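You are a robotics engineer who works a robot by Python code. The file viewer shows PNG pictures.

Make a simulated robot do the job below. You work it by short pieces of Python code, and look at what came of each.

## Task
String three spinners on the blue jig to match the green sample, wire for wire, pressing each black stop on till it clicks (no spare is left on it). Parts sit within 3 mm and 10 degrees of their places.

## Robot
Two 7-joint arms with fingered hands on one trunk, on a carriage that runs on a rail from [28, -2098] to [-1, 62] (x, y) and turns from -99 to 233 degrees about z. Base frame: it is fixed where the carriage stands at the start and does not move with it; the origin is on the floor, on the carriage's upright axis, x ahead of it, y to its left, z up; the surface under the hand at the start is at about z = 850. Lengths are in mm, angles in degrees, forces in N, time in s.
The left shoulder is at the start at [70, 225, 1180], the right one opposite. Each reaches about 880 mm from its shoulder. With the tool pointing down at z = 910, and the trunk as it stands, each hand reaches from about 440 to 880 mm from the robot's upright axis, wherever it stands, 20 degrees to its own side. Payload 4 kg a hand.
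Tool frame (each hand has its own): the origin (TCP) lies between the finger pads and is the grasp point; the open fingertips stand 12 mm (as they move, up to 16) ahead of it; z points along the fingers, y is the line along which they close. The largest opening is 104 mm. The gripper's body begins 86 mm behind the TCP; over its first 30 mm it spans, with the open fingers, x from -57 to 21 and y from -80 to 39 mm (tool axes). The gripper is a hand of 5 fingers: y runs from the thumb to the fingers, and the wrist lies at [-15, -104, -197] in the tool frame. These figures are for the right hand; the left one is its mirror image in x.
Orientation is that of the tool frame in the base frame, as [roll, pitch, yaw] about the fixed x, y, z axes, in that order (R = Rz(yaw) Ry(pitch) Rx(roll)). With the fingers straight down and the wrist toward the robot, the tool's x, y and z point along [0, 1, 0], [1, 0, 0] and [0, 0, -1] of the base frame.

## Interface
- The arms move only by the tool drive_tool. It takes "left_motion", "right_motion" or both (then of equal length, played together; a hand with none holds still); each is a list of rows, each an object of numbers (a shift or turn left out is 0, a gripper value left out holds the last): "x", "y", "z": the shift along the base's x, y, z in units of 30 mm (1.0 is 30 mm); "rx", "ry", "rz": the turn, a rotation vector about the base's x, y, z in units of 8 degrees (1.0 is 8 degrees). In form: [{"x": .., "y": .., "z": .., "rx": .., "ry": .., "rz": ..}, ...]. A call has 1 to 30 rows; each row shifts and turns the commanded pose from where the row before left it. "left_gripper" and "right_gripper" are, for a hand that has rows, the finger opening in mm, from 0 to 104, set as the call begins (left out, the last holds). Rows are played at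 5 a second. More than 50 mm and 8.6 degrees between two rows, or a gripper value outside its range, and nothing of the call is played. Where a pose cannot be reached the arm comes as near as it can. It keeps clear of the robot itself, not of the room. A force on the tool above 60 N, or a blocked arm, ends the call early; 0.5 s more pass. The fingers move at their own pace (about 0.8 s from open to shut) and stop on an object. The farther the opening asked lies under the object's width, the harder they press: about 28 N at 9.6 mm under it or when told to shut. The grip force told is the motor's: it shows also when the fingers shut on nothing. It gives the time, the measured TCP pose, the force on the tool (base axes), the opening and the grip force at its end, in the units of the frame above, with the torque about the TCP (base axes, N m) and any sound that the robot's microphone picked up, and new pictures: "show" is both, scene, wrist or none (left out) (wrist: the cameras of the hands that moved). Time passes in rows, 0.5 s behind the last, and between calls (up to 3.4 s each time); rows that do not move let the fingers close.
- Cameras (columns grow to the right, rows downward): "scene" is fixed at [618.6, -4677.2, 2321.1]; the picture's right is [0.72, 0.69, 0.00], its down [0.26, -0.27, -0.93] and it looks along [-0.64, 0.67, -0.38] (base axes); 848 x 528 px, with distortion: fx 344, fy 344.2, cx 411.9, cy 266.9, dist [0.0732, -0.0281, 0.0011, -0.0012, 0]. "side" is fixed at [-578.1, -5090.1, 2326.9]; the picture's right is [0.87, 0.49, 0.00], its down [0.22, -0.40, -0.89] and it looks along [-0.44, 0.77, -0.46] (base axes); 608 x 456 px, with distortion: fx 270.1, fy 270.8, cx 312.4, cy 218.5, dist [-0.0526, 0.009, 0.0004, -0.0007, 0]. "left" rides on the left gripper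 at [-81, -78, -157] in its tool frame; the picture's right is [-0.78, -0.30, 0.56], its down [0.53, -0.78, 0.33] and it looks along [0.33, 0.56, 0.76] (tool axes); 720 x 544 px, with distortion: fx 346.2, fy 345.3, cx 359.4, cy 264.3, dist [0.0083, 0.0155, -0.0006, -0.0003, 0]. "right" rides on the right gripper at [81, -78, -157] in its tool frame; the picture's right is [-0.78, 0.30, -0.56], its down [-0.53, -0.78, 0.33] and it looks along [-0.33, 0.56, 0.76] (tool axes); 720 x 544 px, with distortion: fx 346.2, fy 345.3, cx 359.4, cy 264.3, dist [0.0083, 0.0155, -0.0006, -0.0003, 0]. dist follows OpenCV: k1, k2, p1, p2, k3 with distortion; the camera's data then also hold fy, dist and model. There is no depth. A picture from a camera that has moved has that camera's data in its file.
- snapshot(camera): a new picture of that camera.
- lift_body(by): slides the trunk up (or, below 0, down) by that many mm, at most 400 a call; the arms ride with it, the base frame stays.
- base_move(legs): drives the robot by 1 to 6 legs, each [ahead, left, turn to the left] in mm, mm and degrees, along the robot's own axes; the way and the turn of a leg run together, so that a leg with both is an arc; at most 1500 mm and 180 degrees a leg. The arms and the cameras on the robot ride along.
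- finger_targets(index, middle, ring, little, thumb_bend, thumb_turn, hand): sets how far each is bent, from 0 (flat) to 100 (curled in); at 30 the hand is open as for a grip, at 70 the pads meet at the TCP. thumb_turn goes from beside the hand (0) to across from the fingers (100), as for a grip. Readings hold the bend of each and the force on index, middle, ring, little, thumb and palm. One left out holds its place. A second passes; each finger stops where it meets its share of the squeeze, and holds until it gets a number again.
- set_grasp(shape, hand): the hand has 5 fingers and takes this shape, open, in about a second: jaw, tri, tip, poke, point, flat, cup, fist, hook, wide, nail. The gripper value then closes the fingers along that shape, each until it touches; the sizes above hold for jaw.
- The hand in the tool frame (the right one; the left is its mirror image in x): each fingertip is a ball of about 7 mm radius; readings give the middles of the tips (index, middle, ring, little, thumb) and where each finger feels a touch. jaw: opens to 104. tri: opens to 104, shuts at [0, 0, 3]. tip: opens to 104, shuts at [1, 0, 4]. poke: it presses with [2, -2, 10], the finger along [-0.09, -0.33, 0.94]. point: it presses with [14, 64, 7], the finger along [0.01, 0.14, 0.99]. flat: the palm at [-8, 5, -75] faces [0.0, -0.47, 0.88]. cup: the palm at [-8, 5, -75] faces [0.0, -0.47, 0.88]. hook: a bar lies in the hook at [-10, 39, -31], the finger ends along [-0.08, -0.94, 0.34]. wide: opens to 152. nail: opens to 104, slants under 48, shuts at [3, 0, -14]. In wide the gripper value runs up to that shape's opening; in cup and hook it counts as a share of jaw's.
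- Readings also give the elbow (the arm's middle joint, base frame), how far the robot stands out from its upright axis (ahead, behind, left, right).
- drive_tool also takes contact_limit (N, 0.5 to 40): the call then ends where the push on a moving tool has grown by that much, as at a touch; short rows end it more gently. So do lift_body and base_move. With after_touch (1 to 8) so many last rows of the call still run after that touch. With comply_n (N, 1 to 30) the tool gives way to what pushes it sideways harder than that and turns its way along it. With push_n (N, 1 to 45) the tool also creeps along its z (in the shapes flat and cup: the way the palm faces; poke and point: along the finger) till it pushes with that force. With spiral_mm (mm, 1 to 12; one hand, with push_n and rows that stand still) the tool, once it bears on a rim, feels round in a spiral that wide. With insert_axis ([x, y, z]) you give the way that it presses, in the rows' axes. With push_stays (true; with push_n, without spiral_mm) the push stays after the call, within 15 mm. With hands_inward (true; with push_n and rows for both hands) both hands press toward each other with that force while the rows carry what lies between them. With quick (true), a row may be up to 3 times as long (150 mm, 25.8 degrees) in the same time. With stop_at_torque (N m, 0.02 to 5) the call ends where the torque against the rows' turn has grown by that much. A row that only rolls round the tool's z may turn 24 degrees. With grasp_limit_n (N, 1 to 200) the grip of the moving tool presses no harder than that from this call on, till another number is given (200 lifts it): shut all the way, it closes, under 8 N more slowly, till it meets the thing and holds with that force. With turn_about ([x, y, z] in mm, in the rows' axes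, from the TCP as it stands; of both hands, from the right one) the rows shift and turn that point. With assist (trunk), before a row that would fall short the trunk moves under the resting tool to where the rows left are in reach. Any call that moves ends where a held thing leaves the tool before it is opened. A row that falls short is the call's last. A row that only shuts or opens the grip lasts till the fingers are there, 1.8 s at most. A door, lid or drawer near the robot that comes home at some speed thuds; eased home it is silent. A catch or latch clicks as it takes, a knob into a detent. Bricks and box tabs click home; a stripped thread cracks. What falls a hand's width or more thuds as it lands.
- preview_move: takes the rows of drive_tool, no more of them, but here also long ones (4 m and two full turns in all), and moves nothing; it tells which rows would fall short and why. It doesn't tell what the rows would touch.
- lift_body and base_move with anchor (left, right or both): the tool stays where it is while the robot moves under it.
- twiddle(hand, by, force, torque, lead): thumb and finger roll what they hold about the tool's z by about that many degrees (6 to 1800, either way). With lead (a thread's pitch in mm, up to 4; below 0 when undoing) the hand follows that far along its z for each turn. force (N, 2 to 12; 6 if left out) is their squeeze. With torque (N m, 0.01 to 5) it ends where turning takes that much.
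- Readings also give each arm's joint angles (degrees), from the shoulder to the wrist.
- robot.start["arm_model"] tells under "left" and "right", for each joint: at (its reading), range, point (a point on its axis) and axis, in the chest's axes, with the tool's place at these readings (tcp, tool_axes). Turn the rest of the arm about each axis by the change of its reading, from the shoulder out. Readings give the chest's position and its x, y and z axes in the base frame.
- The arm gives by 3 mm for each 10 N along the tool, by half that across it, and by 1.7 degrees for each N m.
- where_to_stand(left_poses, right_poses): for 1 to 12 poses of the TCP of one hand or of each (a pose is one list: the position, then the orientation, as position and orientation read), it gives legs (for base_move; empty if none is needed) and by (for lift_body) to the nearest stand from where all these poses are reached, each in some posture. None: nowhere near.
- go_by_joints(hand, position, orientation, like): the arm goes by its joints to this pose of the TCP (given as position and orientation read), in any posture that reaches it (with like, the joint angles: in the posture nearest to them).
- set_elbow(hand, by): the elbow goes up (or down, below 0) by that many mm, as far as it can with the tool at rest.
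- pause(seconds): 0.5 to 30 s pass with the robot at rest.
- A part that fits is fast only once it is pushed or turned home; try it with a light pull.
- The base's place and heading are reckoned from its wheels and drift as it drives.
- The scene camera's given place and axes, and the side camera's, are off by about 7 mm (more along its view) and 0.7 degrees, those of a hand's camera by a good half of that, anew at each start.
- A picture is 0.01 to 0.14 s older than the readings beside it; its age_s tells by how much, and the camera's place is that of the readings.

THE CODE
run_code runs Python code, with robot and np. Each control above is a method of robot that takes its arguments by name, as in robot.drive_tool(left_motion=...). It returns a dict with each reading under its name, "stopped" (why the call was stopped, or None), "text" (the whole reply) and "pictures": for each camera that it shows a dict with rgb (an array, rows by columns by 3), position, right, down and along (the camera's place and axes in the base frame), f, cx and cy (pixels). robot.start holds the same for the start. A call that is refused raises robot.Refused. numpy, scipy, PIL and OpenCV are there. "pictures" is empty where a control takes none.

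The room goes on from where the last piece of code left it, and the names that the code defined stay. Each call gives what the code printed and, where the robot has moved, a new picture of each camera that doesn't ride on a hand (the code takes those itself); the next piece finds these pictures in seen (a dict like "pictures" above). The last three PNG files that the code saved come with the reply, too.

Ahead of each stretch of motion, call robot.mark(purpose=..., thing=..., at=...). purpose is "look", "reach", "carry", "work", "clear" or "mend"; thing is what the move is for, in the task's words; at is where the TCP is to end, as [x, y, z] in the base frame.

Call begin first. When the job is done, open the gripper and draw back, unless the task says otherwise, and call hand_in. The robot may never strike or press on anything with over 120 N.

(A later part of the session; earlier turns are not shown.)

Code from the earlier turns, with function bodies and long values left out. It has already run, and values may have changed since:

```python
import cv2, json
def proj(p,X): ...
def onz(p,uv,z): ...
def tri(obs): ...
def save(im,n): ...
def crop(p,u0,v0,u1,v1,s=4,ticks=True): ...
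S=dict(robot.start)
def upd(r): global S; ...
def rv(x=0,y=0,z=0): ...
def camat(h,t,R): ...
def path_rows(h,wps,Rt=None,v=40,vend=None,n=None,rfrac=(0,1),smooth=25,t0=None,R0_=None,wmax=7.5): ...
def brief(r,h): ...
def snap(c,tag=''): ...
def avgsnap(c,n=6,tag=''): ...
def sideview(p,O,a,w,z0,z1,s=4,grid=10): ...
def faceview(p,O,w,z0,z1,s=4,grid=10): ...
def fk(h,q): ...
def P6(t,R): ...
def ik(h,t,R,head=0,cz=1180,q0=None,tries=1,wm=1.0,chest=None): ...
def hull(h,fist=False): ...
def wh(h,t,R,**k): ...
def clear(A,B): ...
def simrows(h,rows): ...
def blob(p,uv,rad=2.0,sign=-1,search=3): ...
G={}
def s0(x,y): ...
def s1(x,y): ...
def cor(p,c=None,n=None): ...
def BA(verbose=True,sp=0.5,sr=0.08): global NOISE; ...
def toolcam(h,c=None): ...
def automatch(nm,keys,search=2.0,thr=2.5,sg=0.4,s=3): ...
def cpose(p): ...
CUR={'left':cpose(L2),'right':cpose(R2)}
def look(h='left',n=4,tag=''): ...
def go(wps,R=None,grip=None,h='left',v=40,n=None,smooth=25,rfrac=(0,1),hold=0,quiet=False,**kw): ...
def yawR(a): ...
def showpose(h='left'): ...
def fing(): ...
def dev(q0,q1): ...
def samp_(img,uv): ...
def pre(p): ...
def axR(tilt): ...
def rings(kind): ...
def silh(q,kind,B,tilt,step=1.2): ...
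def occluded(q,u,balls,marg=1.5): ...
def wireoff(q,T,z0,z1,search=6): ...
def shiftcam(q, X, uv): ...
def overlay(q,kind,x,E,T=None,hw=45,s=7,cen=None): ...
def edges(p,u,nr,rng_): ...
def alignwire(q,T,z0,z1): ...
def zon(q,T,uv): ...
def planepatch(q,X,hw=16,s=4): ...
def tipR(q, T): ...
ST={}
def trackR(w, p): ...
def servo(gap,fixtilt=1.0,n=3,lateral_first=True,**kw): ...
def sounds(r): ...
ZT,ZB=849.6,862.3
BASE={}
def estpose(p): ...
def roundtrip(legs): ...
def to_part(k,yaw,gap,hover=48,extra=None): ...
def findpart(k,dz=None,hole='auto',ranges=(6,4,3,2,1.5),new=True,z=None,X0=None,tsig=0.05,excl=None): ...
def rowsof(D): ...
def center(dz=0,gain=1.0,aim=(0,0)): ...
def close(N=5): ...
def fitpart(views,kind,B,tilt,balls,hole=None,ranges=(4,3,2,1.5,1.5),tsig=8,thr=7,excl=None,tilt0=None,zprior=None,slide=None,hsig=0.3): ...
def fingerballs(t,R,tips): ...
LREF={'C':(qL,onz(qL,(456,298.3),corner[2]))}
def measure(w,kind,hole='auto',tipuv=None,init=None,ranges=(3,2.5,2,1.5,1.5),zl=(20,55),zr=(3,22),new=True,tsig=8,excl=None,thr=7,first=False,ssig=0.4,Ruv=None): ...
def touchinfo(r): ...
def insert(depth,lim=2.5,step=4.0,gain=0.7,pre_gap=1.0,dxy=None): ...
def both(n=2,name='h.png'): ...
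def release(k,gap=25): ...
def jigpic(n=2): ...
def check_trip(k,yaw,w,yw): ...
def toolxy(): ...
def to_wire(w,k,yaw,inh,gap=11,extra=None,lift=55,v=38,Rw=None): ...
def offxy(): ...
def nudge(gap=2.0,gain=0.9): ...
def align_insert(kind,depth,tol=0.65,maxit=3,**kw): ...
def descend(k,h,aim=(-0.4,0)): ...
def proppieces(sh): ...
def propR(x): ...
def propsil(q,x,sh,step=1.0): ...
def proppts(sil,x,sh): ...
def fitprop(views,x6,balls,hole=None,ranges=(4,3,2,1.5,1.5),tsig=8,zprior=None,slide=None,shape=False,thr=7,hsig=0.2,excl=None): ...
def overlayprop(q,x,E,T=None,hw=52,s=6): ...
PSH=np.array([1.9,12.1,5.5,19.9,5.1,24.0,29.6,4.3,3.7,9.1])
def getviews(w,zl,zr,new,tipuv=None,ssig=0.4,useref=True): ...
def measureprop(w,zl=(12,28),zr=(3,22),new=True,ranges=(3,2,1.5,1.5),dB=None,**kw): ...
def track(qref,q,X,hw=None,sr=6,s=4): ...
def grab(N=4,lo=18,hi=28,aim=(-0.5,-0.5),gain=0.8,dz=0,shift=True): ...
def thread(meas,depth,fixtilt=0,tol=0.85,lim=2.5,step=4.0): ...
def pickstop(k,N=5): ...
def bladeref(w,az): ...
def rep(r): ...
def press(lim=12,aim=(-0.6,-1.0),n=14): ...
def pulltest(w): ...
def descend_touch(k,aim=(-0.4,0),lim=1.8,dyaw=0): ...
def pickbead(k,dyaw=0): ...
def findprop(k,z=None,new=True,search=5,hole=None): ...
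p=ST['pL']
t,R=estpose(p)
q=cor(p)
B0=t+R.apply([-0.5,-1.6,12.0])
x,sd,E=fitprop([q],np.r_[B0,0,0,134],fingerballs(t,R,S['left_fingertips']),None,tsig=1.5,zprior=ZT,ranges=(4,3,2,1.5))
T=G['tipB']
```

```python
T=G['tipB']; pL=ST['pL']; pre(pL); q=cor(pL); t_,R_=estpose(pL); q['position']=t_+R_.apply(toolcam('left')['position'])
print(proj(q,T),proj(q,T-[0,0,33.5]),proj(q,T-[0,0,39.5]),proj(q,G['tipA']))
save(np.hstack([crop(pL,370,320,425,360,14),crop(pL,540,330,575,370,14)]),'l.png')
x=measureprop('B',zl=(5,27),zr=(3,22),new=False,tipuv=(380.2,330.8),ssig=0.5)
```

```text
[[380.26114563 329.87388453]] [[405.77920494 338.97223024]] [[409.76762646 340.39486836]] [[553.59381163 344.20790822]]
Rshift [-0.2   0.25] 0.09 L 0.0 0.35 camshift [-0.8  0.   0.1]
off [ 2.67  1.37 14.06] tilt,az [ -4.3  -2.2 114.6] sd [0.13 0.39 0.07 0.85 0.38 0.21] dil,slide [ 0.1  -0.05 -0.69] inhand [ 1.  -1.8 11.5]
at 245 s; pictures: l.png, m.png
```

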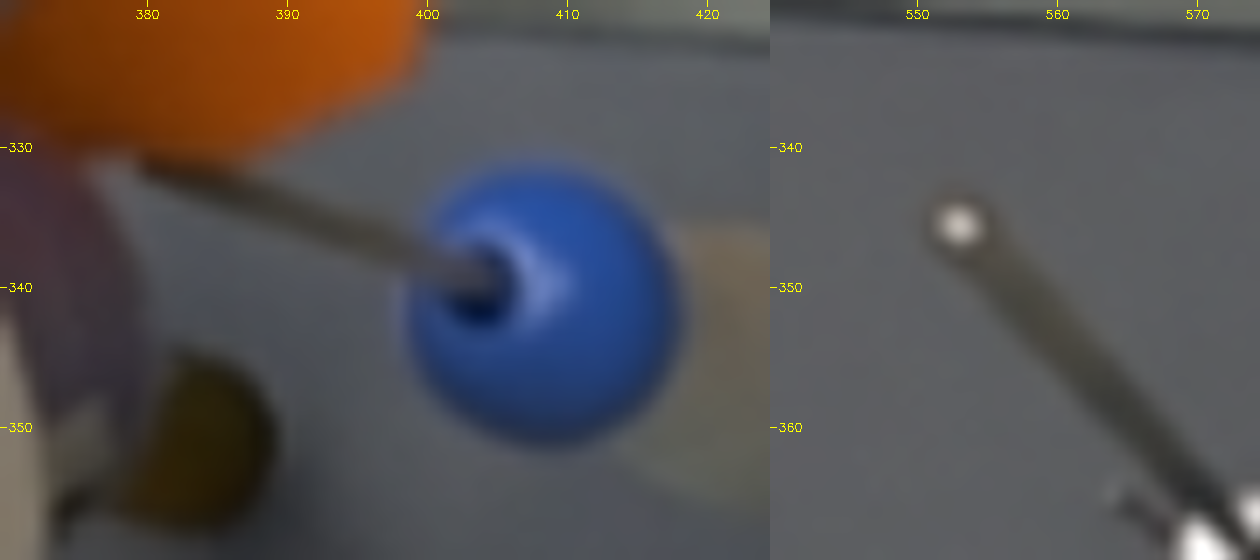

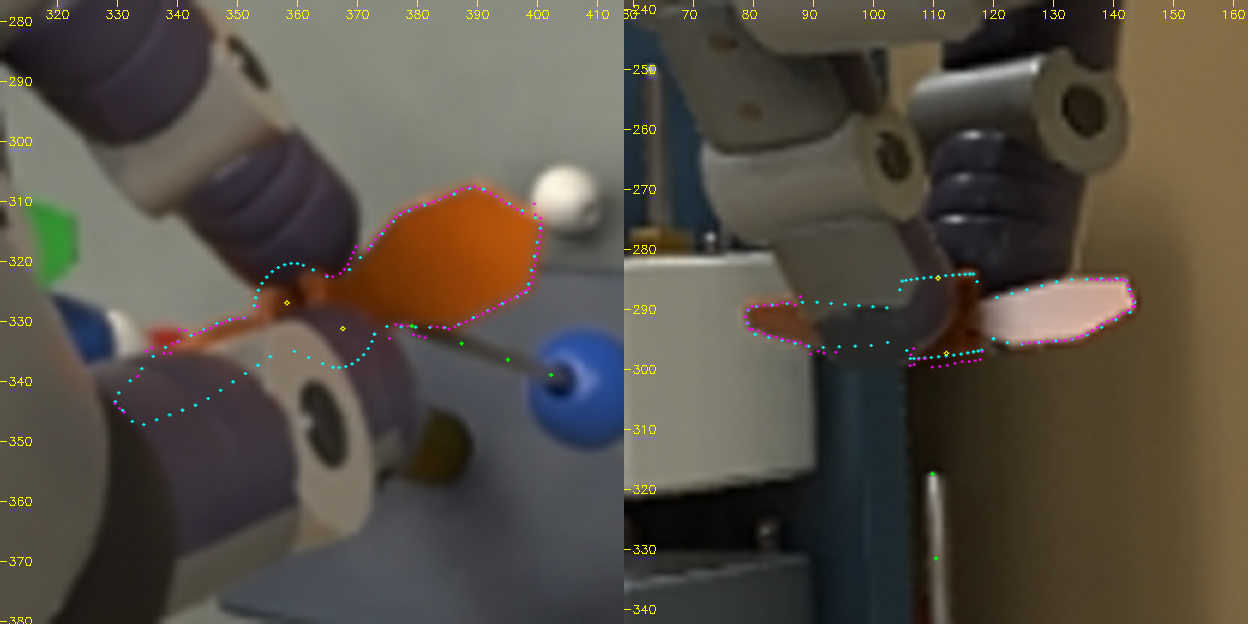

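```python
def brightspot(p,uv,r=5):
    u0,v0=int(uv[0])-r,int(uv[1])-r; a=cv2.resize(p['rgb'][v0:v0+2*r+1,u0:u0+2*r+1].astype(np.float32).mean(2),None,fx=8,fy=8,interpolation=cv2.INTER_CUBIC)
    w=np.clip(a-(a.max()+np.median(a))/2,0,None); vv,uu=np.mgrid[:a.shape[0],:a.shape[1]]
    return np.array([u0+((uu*w).sum()/w.sum()+.5)/8-.5,v0+((vv*w).sum()/w.sum()+.5)/8-.5])
def tipfrom(p,w,ref='A'):
    q=cor(p); t_,R_=estpose(p); q['position']=t_+R_.apply(toolcam('left')['position']); A=G['tip'+ref]
    uv=brightspot(p,proj(q,A)[0]); return proj(shiftcam(q,A,uv),G['tip'+w])[0],uv
u,uvA=tipfrom(ST['pL'],'B'); print(u,uvA); DT=np.array([379.8,330.9])-u; print(DT)
def mprop():
    ST['pL']=look(tag='mB'); ST['pR']=look('right',tag='mB'); u,uvA=tipfrom(ST['pL'],'B'); print('tip',u+DT,uvA)
    return measureprop('B',zl=(15,28),zr=(3,22),new=False,tipuv=u+DT,ssig=0.3)
x=measureprop('B',zl=(5,27),zr=(3,22),new=False,tipuv=(379.8,330.9),ssig=0.3)
o=offxy(); upd(robot.drive_tool(left_motion=rowsof([[-(o[0]-.2)*.45,-(o[1]-.1)*.45,-4.5],[-(o[0]-.2)*.45,-(o[1]-.1)*.45,-4],[0,0,-(o[2]-3.2-8.5)]])))
x=mprop()
save(np.hstack([crop(ST['pL'],335,300,405,370,9),crop(ST['pR'],75,275,145,345,9)]),'h.png')
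```

```text
[379.85086948 330.91148134] [553.05161985 345.60301868]
[-0.05086948 -0.01148134]
Rshift [-0.2   0.25] 0.09 L 0.0 0.15 camshift [-0.7  0.2 -0. ]
off [ 2.53  1.01 14.07] tilt,az [ -4.   -1.9 114.2] sd [0.12 0.31 0.06 0.86 0.39 0.25] dil,slide [ 0.12 -0.01 -0.21] inhand [ 1.  -1.7 11.4]
tip [369.90679415 329.87453225] [551.12407786 345.19671638]
Rshift [0.04 0.04] -0.01 L 0.0 0.04 camshift [-0.6 -0.8  0.6]
off [1.43 0.98 2.46] tilt,az [ -5.7  -2.8 114.9] sd [0.12 0.39 0.06 0.83 0.36 0.19] dil,slide [ 0.17 -0.08 -0.59] inhand [ 1.1 -1.8 11.9]
at 246 s; pictures: scene, side, m.png, h.png
```

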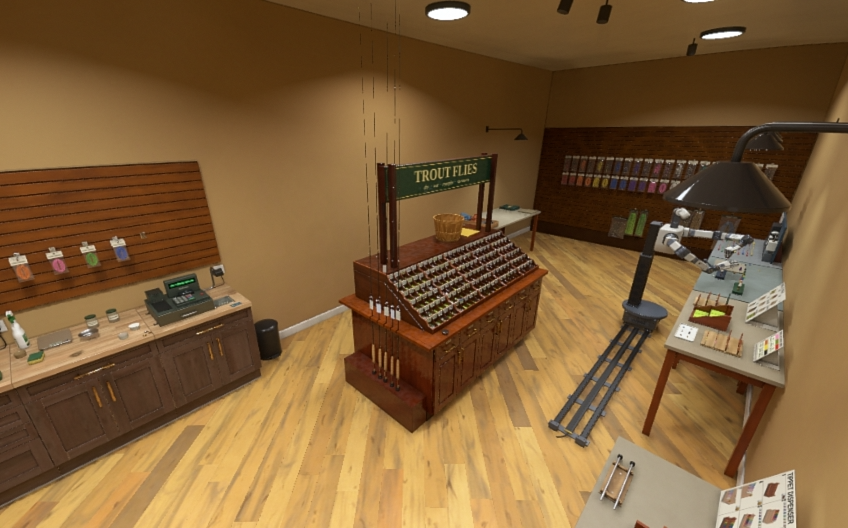

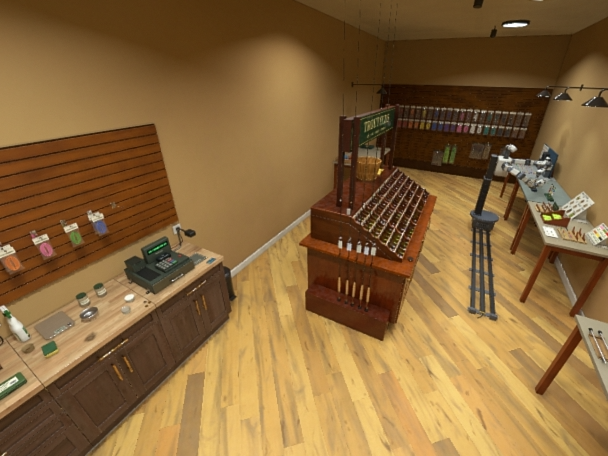

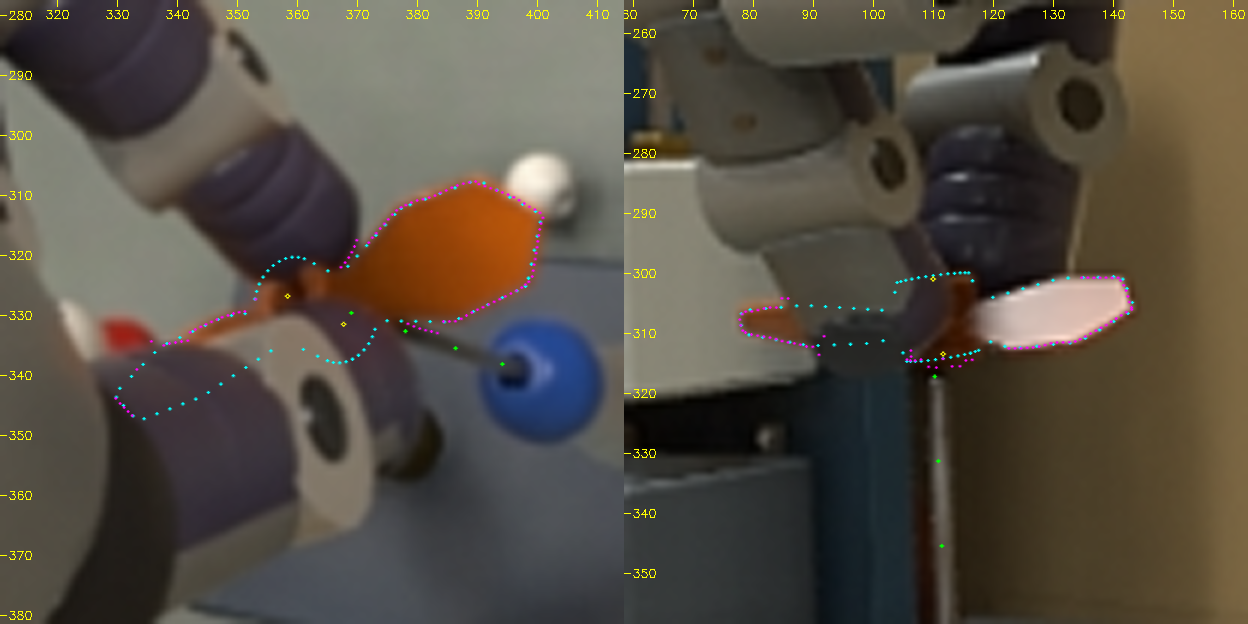

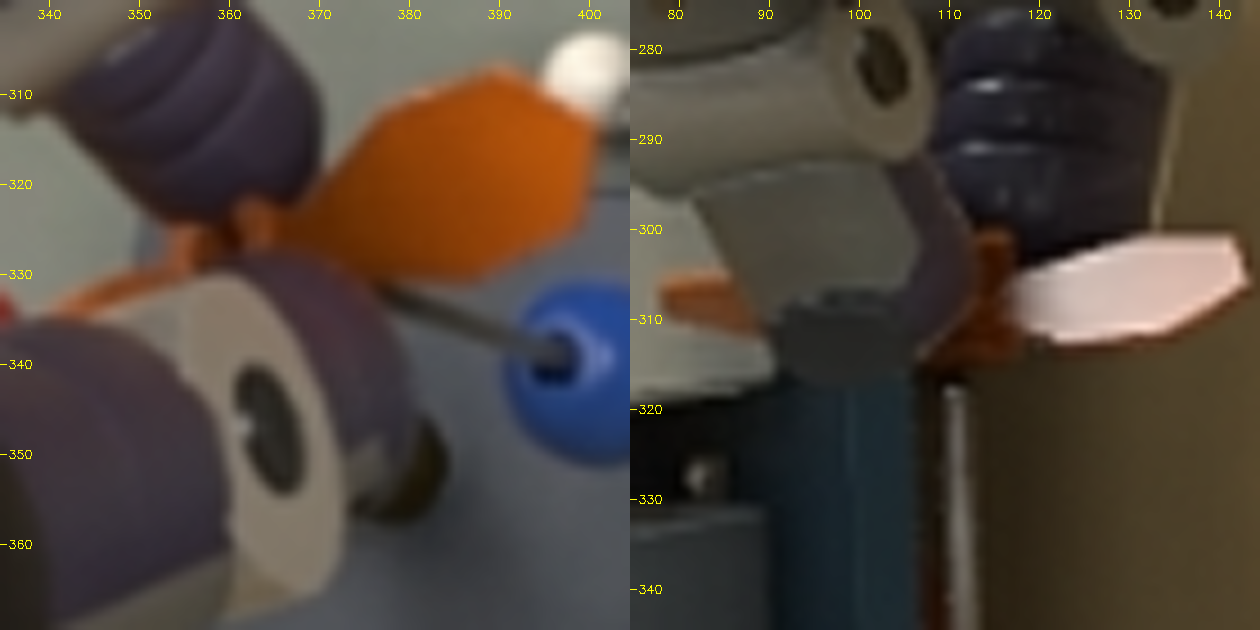

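```python
T=G['tipB']; qL=dict(ST['qL']); x=ST['x']
sv=T-qL['position']; sv[2]=0; sv/=np.linalg.norm(sv); q0=dict(qL); q0['position']=qL['position']-x[8]*sv
qR=ST['qR']
for nm,q in (('slid',qL),('raw',q0)):
    X,_=tri([(q,np.array([358.6,326.0])),(qR,np.array([110.5,300.6]))]); print(nm,(X-T).round(2),(onz(q,(358.6,326.0),T[2]+11.7)-T).round(2))
print('model centre',(x[:3]+axR(x[3:5]).apply([0,0,4.3])-T).round(2),PSH)
save(np.hstack([crop(ST['pL'],345,312,375,342,20),crop(ST['pR'],98,294,128,324,20)]),'h.png')
```

```text
slid [ 0.41  0.49 11.7 ] [ 0.08  0.69 11.7 ]
raw [ 0.24 -0.04 11.73] [-0.03  0.1  11.7 ]
model centre [1.   0.77 6.74] [ 1.9 12.1  5.5 19.9  5.1 24.  32.5  4.3  3.7  9.1]
at 246 s; pictures: h.png
```

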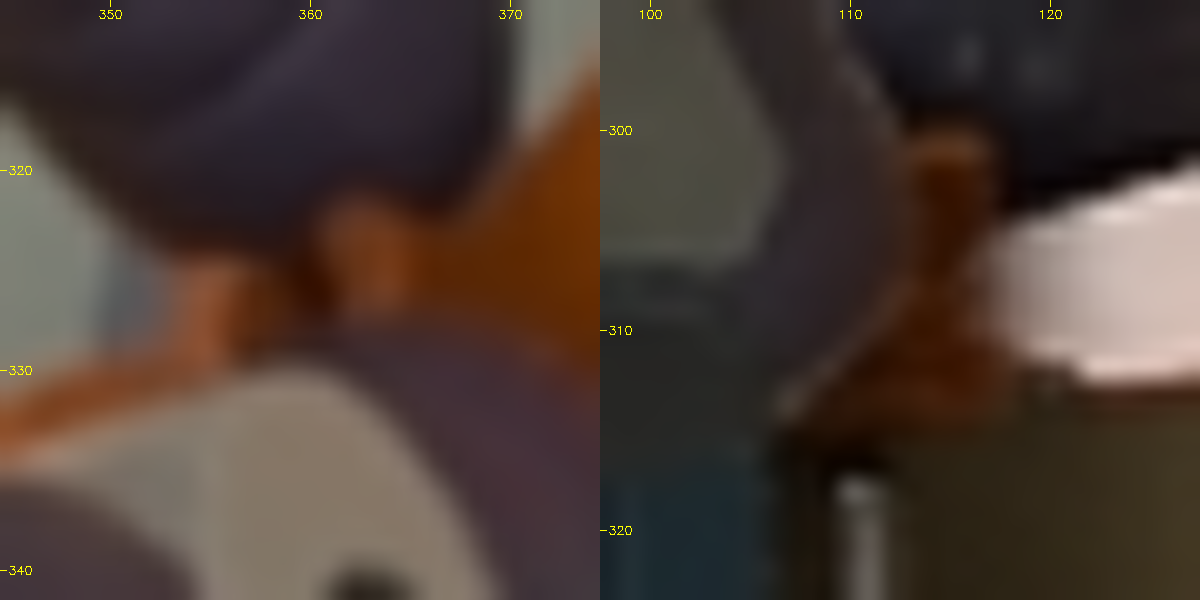

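```python
r=insert(11,dxy=(-0.7,-0.4),lim=2.0,pre_gap=2.0)
```

```text
left t 247.8 stop None pos [538.6, -1.9, 1037.1] ori [-179.8, -0.2, -57.0] F [0.4, -0.4, 0.6] gap 1.8 gripF 3.5
([], None)
tips [-0.5, 6.0, 3.9] [-0.2, -11.2, 3.0] fF [3.8, 0.0, 0.1, 0.0, 3.8, 0.0] gap 1.8 gripF 3.5 F [0.4, -0.4, 0.6]
at 248 s; pictures: scene, side, h.png
```

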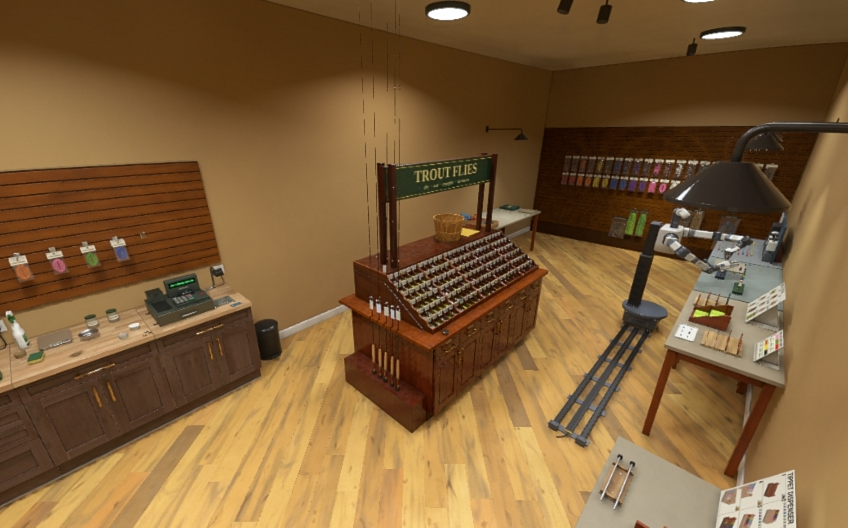

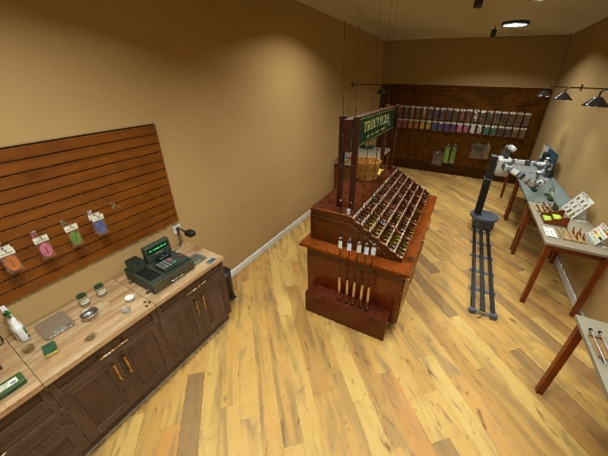

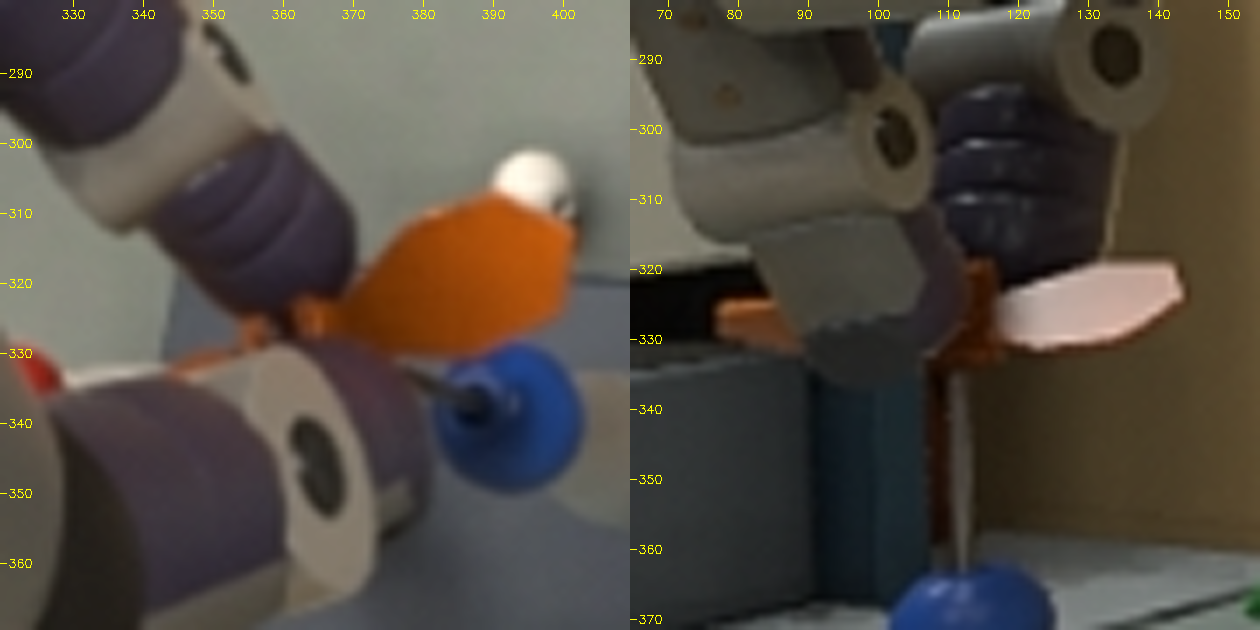

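```python
r=upd(robot.drive_tool(left_motion=rowsof([[0,0,-4.5]]*4),contact_limit=2.5)); rep(r); both(name='g.png')
release('prop_orange',22)
p=look('left',2); CUR['left']=estpose(p); jigpic(); save(crop(p,310,280,430,390,7),'l.png')
```

```text
heard None | stop None | mean F None F [0.5, 0.7, 0.4] z 1018.4 t 249.0 []
tips [-0.5, 6.0, 3.9] [-0.2, -11.2, 3.0] fF [3.7, 0.1, 0.0, 0.0, 3.8, 0.0] gap 1.6 gripF 3.8 F [0.5, 0.7, 0.4]
released ([], None) []
at 251 s; pictures: scene, side, g.png, r.png, l.png
```

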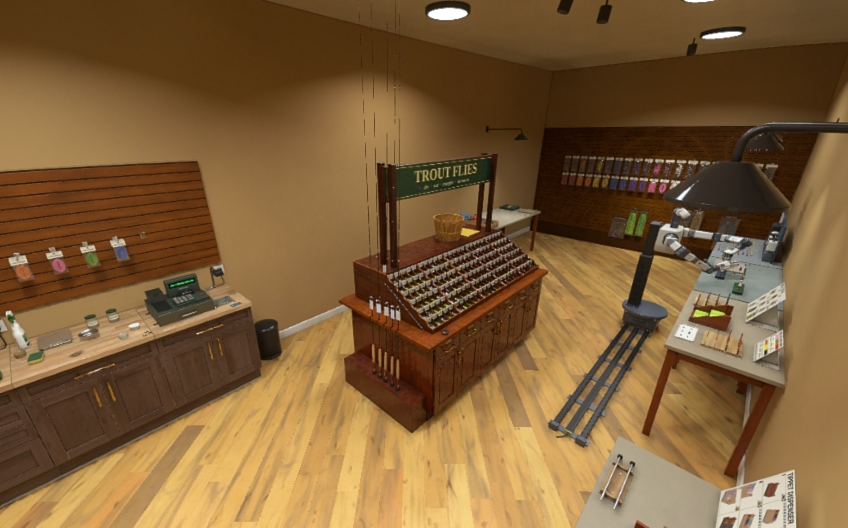

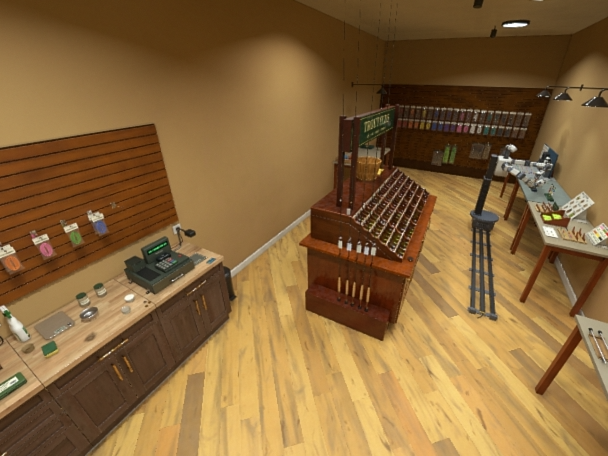

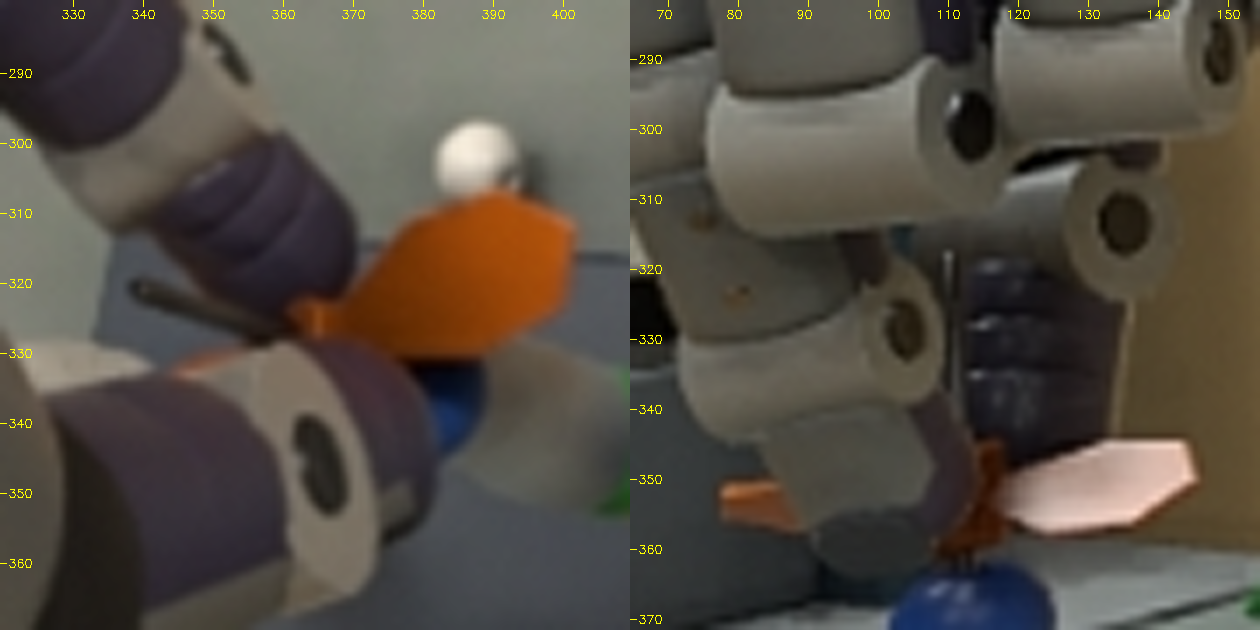

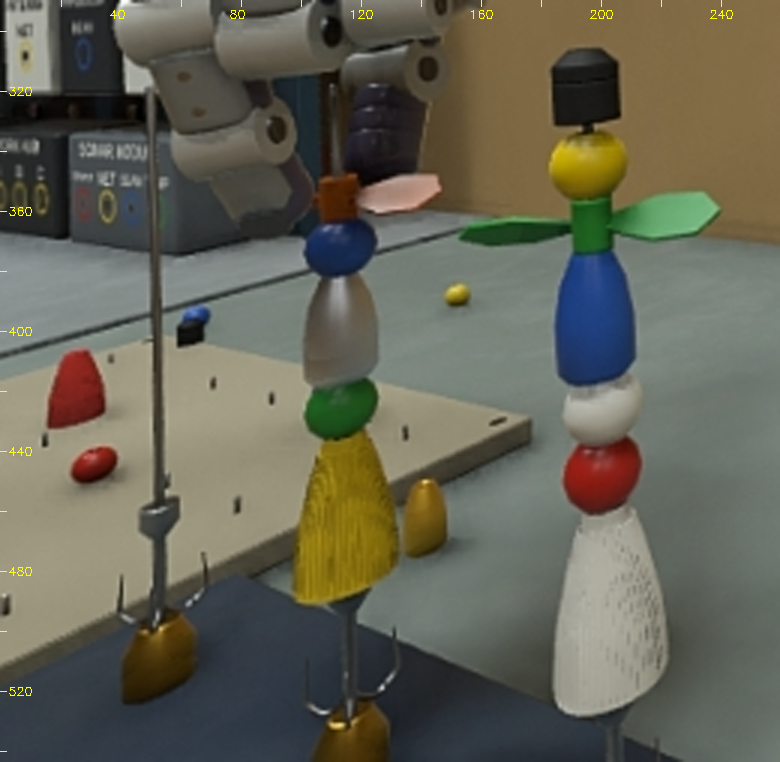

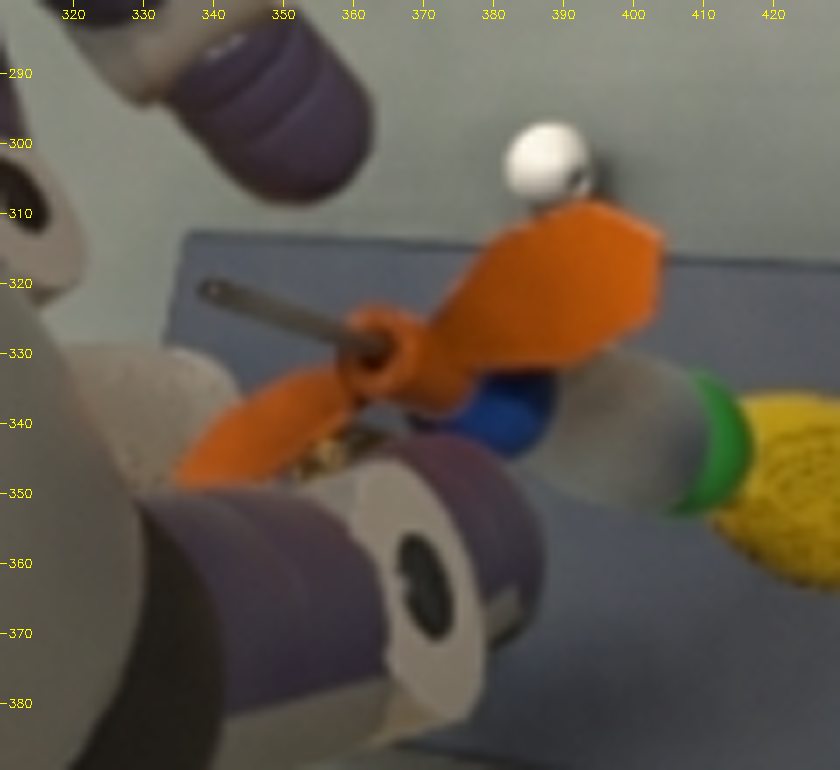

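```python
BA_=BASE['green_l']; t,R=CUR['left']; T=G['tipB']
print(roundtrip([([t[0],t[1],1080],R),([560,165,1078],yawR(-95)),(BA_+[0,0,75],yawR(-12)),(BA_+[0,0,12],yawR(-10)),(BA_+[0,0,70],yawR(-10)),([560,165,1080],yawR(-25)),(T+[0,0,44],yawR(-35)),(T+[0,0,-12],yawR(-35))]))
to_part('green_l',-10,24,hover=30)
x=findpart('green_l')
jigpic()
```

```text
every row is in reach
left t 256.0 stop None pos [596.7, 478.2, 891.9] ori [-179.6, 0.4, 79.8] F [0.5, 0.2, 0.7] gap 21.8 gripF 0.1
[77.0, 72.9, -89.0, 82.2, 88.7, -41.5, -1.2]
green_l at [598.41 478.16 862.3 ] tilt [-0. -0.] d(prev) [1.3 0.9] tool [ 0.2   1.25 30.09] tcp [597.3 478.3 892.4] rot [ -0.2   0.3 -10.2] dil 0.19 hole res [-0.5 -0.2]
at 256 s; pictures: scene, side, m.png, r.png
```

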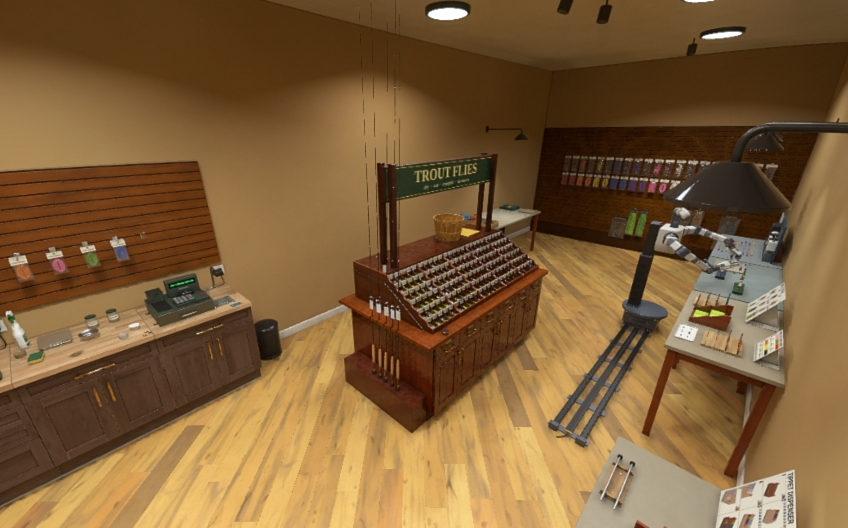

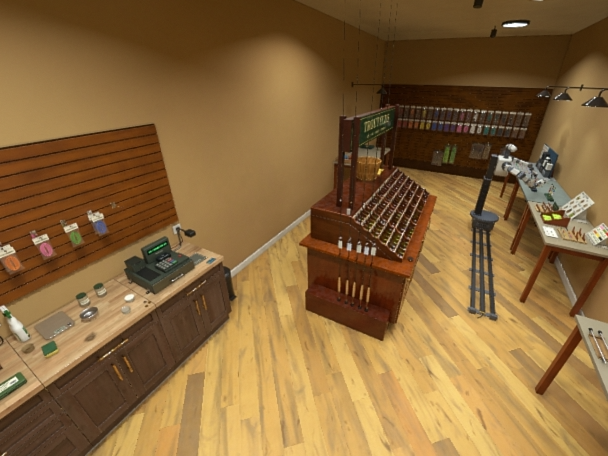

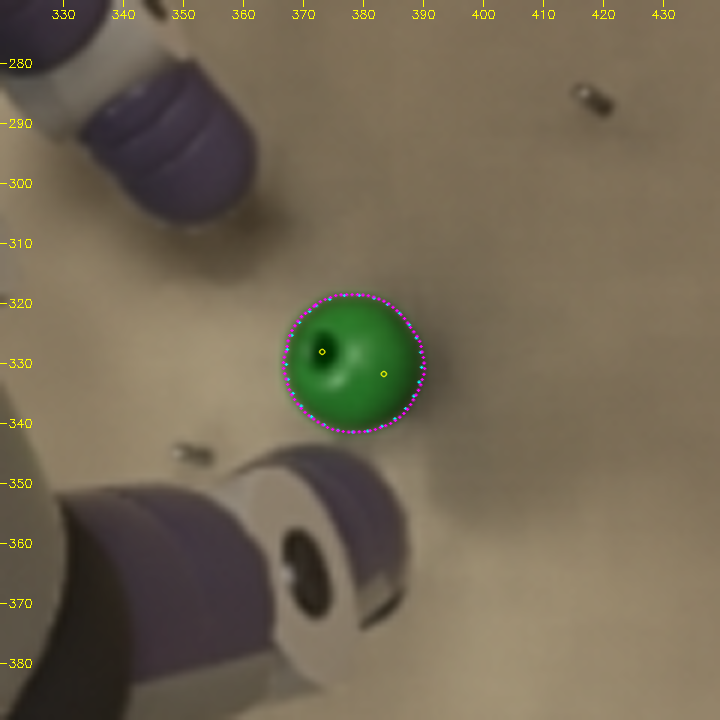

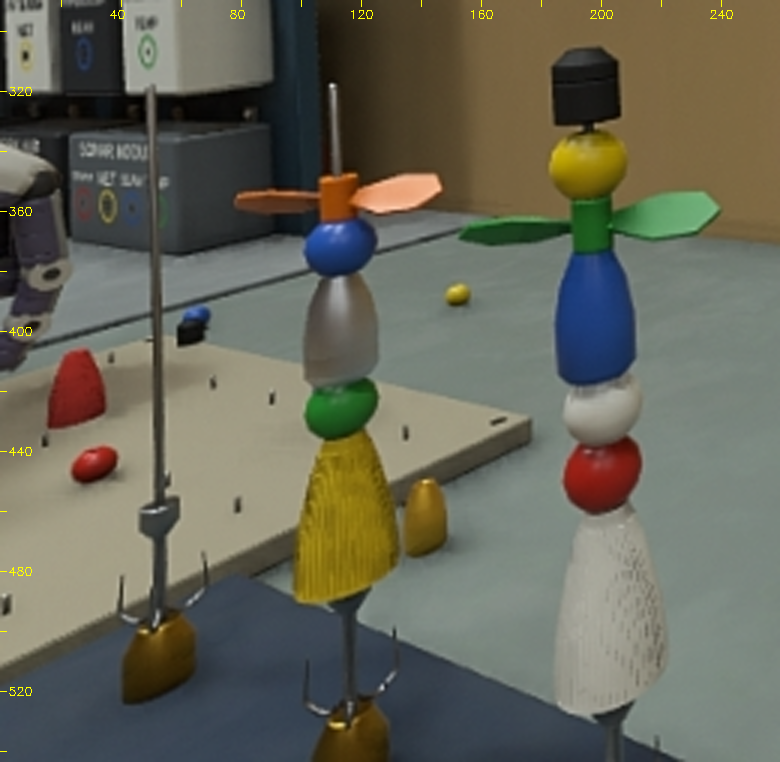

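```python
ok=pickbead('green_l')
```

```text
([], "stopped in row 9 (left hand): the force on the tool changed by as much as was asked; the commanded pose now lies on the row's line, as far along as the tool got") [599.2, 477.9, 874.2] [[-2.3, 21.0, 13.1], None, None, None, None]
tips [0.1, 18.3, 4.6] [-0.4, -20.2, 3.1] fF [0.5, 0.0, 0.0, 0.0, 0.0, 0.0] gap 21.8 gripF 0.1 F [-0.6, -0.8, 0.4]
green_l at [597.17 478.1  862.3 ] tilt [-0. -0.] d(prev) [-1.2 -0.1] tool [ 0.18 -1.5  12.21] tcp [598.7 477.7 874.5] rot [ -0.3   0.3 -10.2] dil 0.03 hole res [-0.6  0.1]
tips [-1.1, 11.0, 4.9] [-0.8, -11.7, 2.6] fF [5.3, 0.0, 0.0, 0.0, 2.9, 0.0] gap 7.0 gripF 2.5 F [0.7, -0.8, 2.3]
touch [[-1.8, 8.8, 9.4], None, None, None, [-0.6, -6.3, 3.5]] t 259.5
span 22.7 mid -0.3 ok True
at 260 s; pictures: scene, side, m.png, g.png
```

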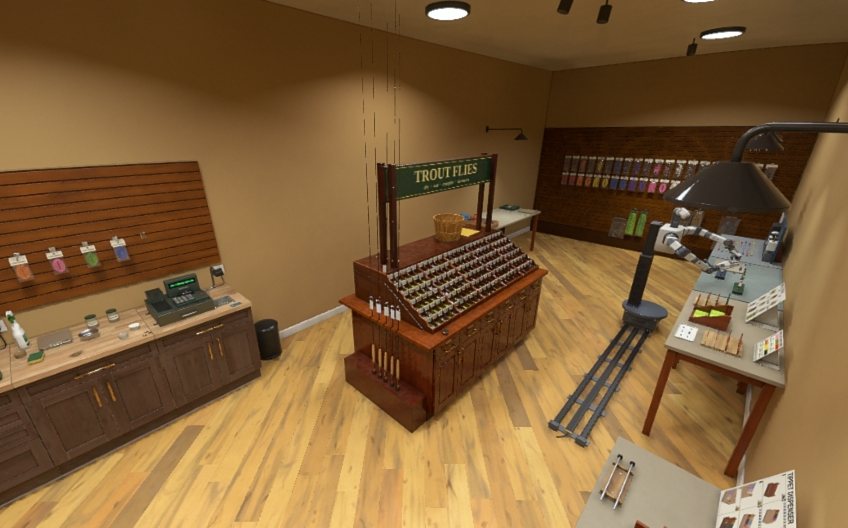

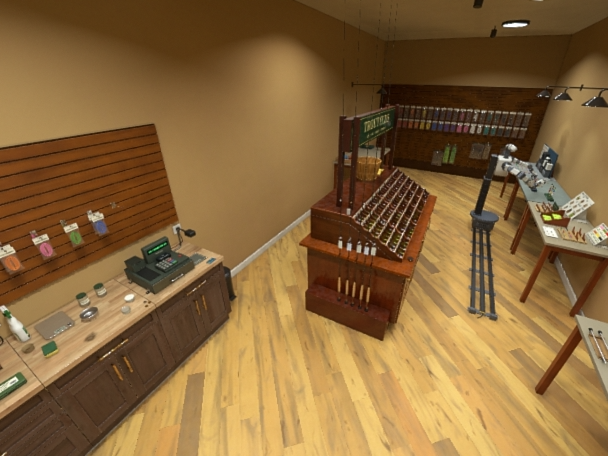

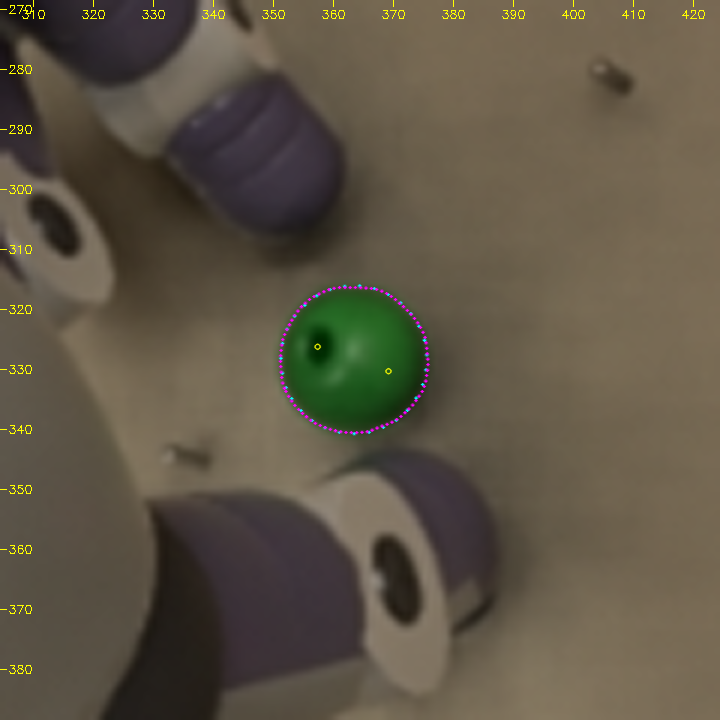

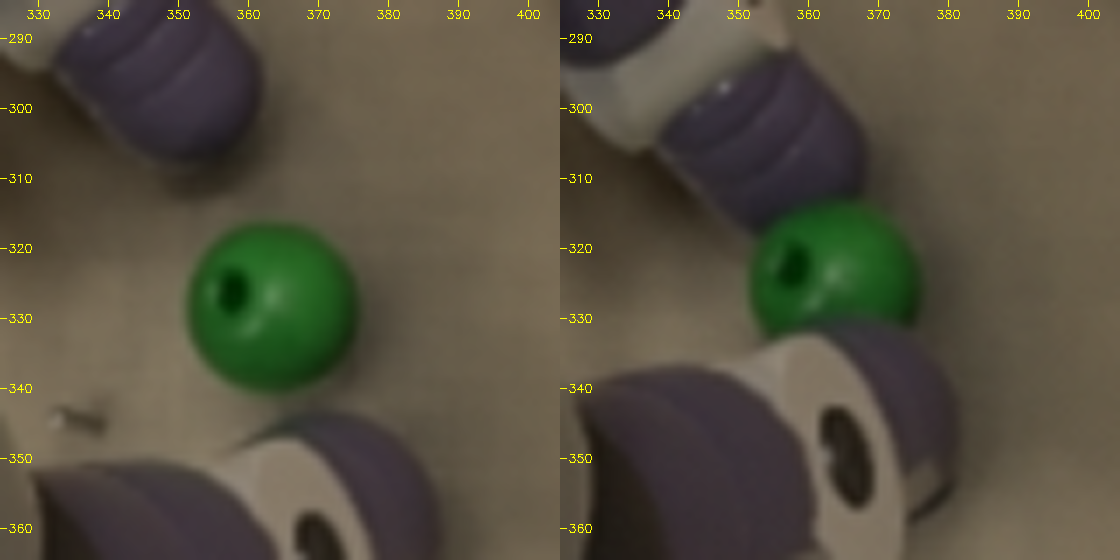

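```python
ok=to_wire('B','green_l',-35,[-0.6,0,12.6],v=38)
x=measure('B','bead',ranges=(5,4,3,2,1.5),zl=(5,17),zr=(3,18))
```

```text
left t 263.6 stop None pos [541.6, 0.4, 1060.7] ori [179.8, -0.1, 55.1] F [0.7, -0.1, -0.2] gap 6.4 gripF 2.8
{'left_touch': [[-0.7, 5.8, 4.7], None, None, None, [-2.3, -5.6, 4.9]]}
[96.4, 29.9, -84.5, 106.3, 72.0, -69.6, 45.5]
tips [-1.1, 11.0, 4.9] [-0.5, -11.8, 2.0] fF [2.9, 0.1, 0.0, 0.1, 3.0, 0.1] gap 6.4 gripF 2.8 F [0.7, -0.1, -0.2]
off [-0.42  0.86 11.04] tilt [-0.4 -2.9] sd [0.26 0.21 0.07 1.9  1.54] dil,slide [0.14 0.33 0.14] inhand [-0.7 -0.1 12.5] | Rshift [-0.06  0.16] -0.15 L 0.89 1.6 hole res [-0.2  0. ]
at 264 s; pictures: scene, side, m.png
```

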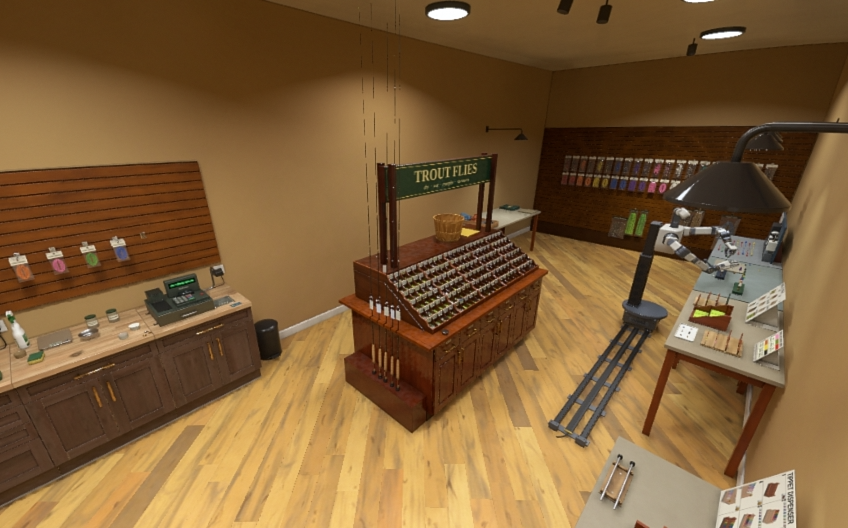

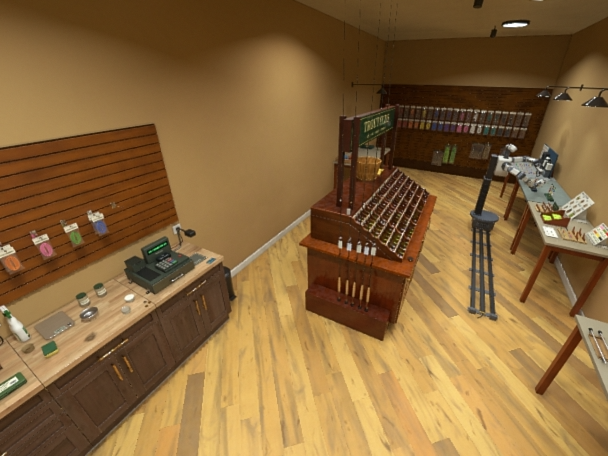

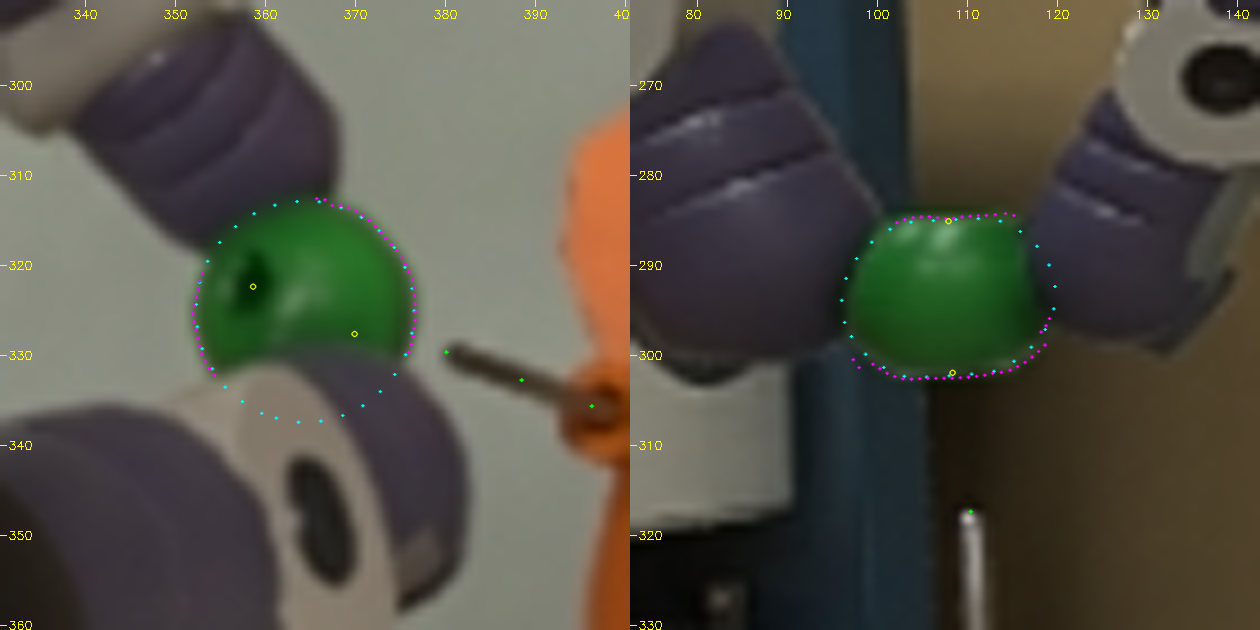

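```python
LREF_B=LREF['B']; LREF_B2=bladeref('B',114.5)
r=thread(lambda: measure('B','bead',zl=(11,18),zr=(3,18)),16)
```

```text
{'left_touch': [[-0.9, 6.3, 4.6], None, None, None, [-1.9, -6.4, 3.9]]}
off [ 0.73 -0.47  2.37] tilt [-0.9 -2.7] sd [0.27 0.24 0.08 2.06 1.69] dil,slide [ 0.15  0.43 -0.68] inhand [-0.6  0.  12.7] | Rshift [0.09 0.03] -0.11 L 0.95 0.39 hole res [-0.1  0.1]
off [0.42 0.04 2.25] tilt [-2.  -2.2] sd [0.27 0.25 0.09 2.1  1.89] dil,slide [ 0.11  0.48 -0.08] inhand [-0.8 -0.  12.2] | Rshift [-0.01  0.04] -0.06 L 0.93 1.67 hole res [-0.1  0.2]
left t 267.0 stop None pos [540.8, -0.7, 1034.0] ori [179.8, -0.1, 55.1] F [-0.4, 0.3, 0.4] gap 6.4 gripF 3.4
([], None)
tips [-0.7, 10.8, 3.5] [-0.5, -11.8, 2.0] fF [2.9, 0.0, 0.1, 0.0, 3.1, 0.0] gap 6.4 gripF 3.4 F [-0.4, 0.3, 0.4]
at 267 s; pictures: scene, side, m.png, h.png
```

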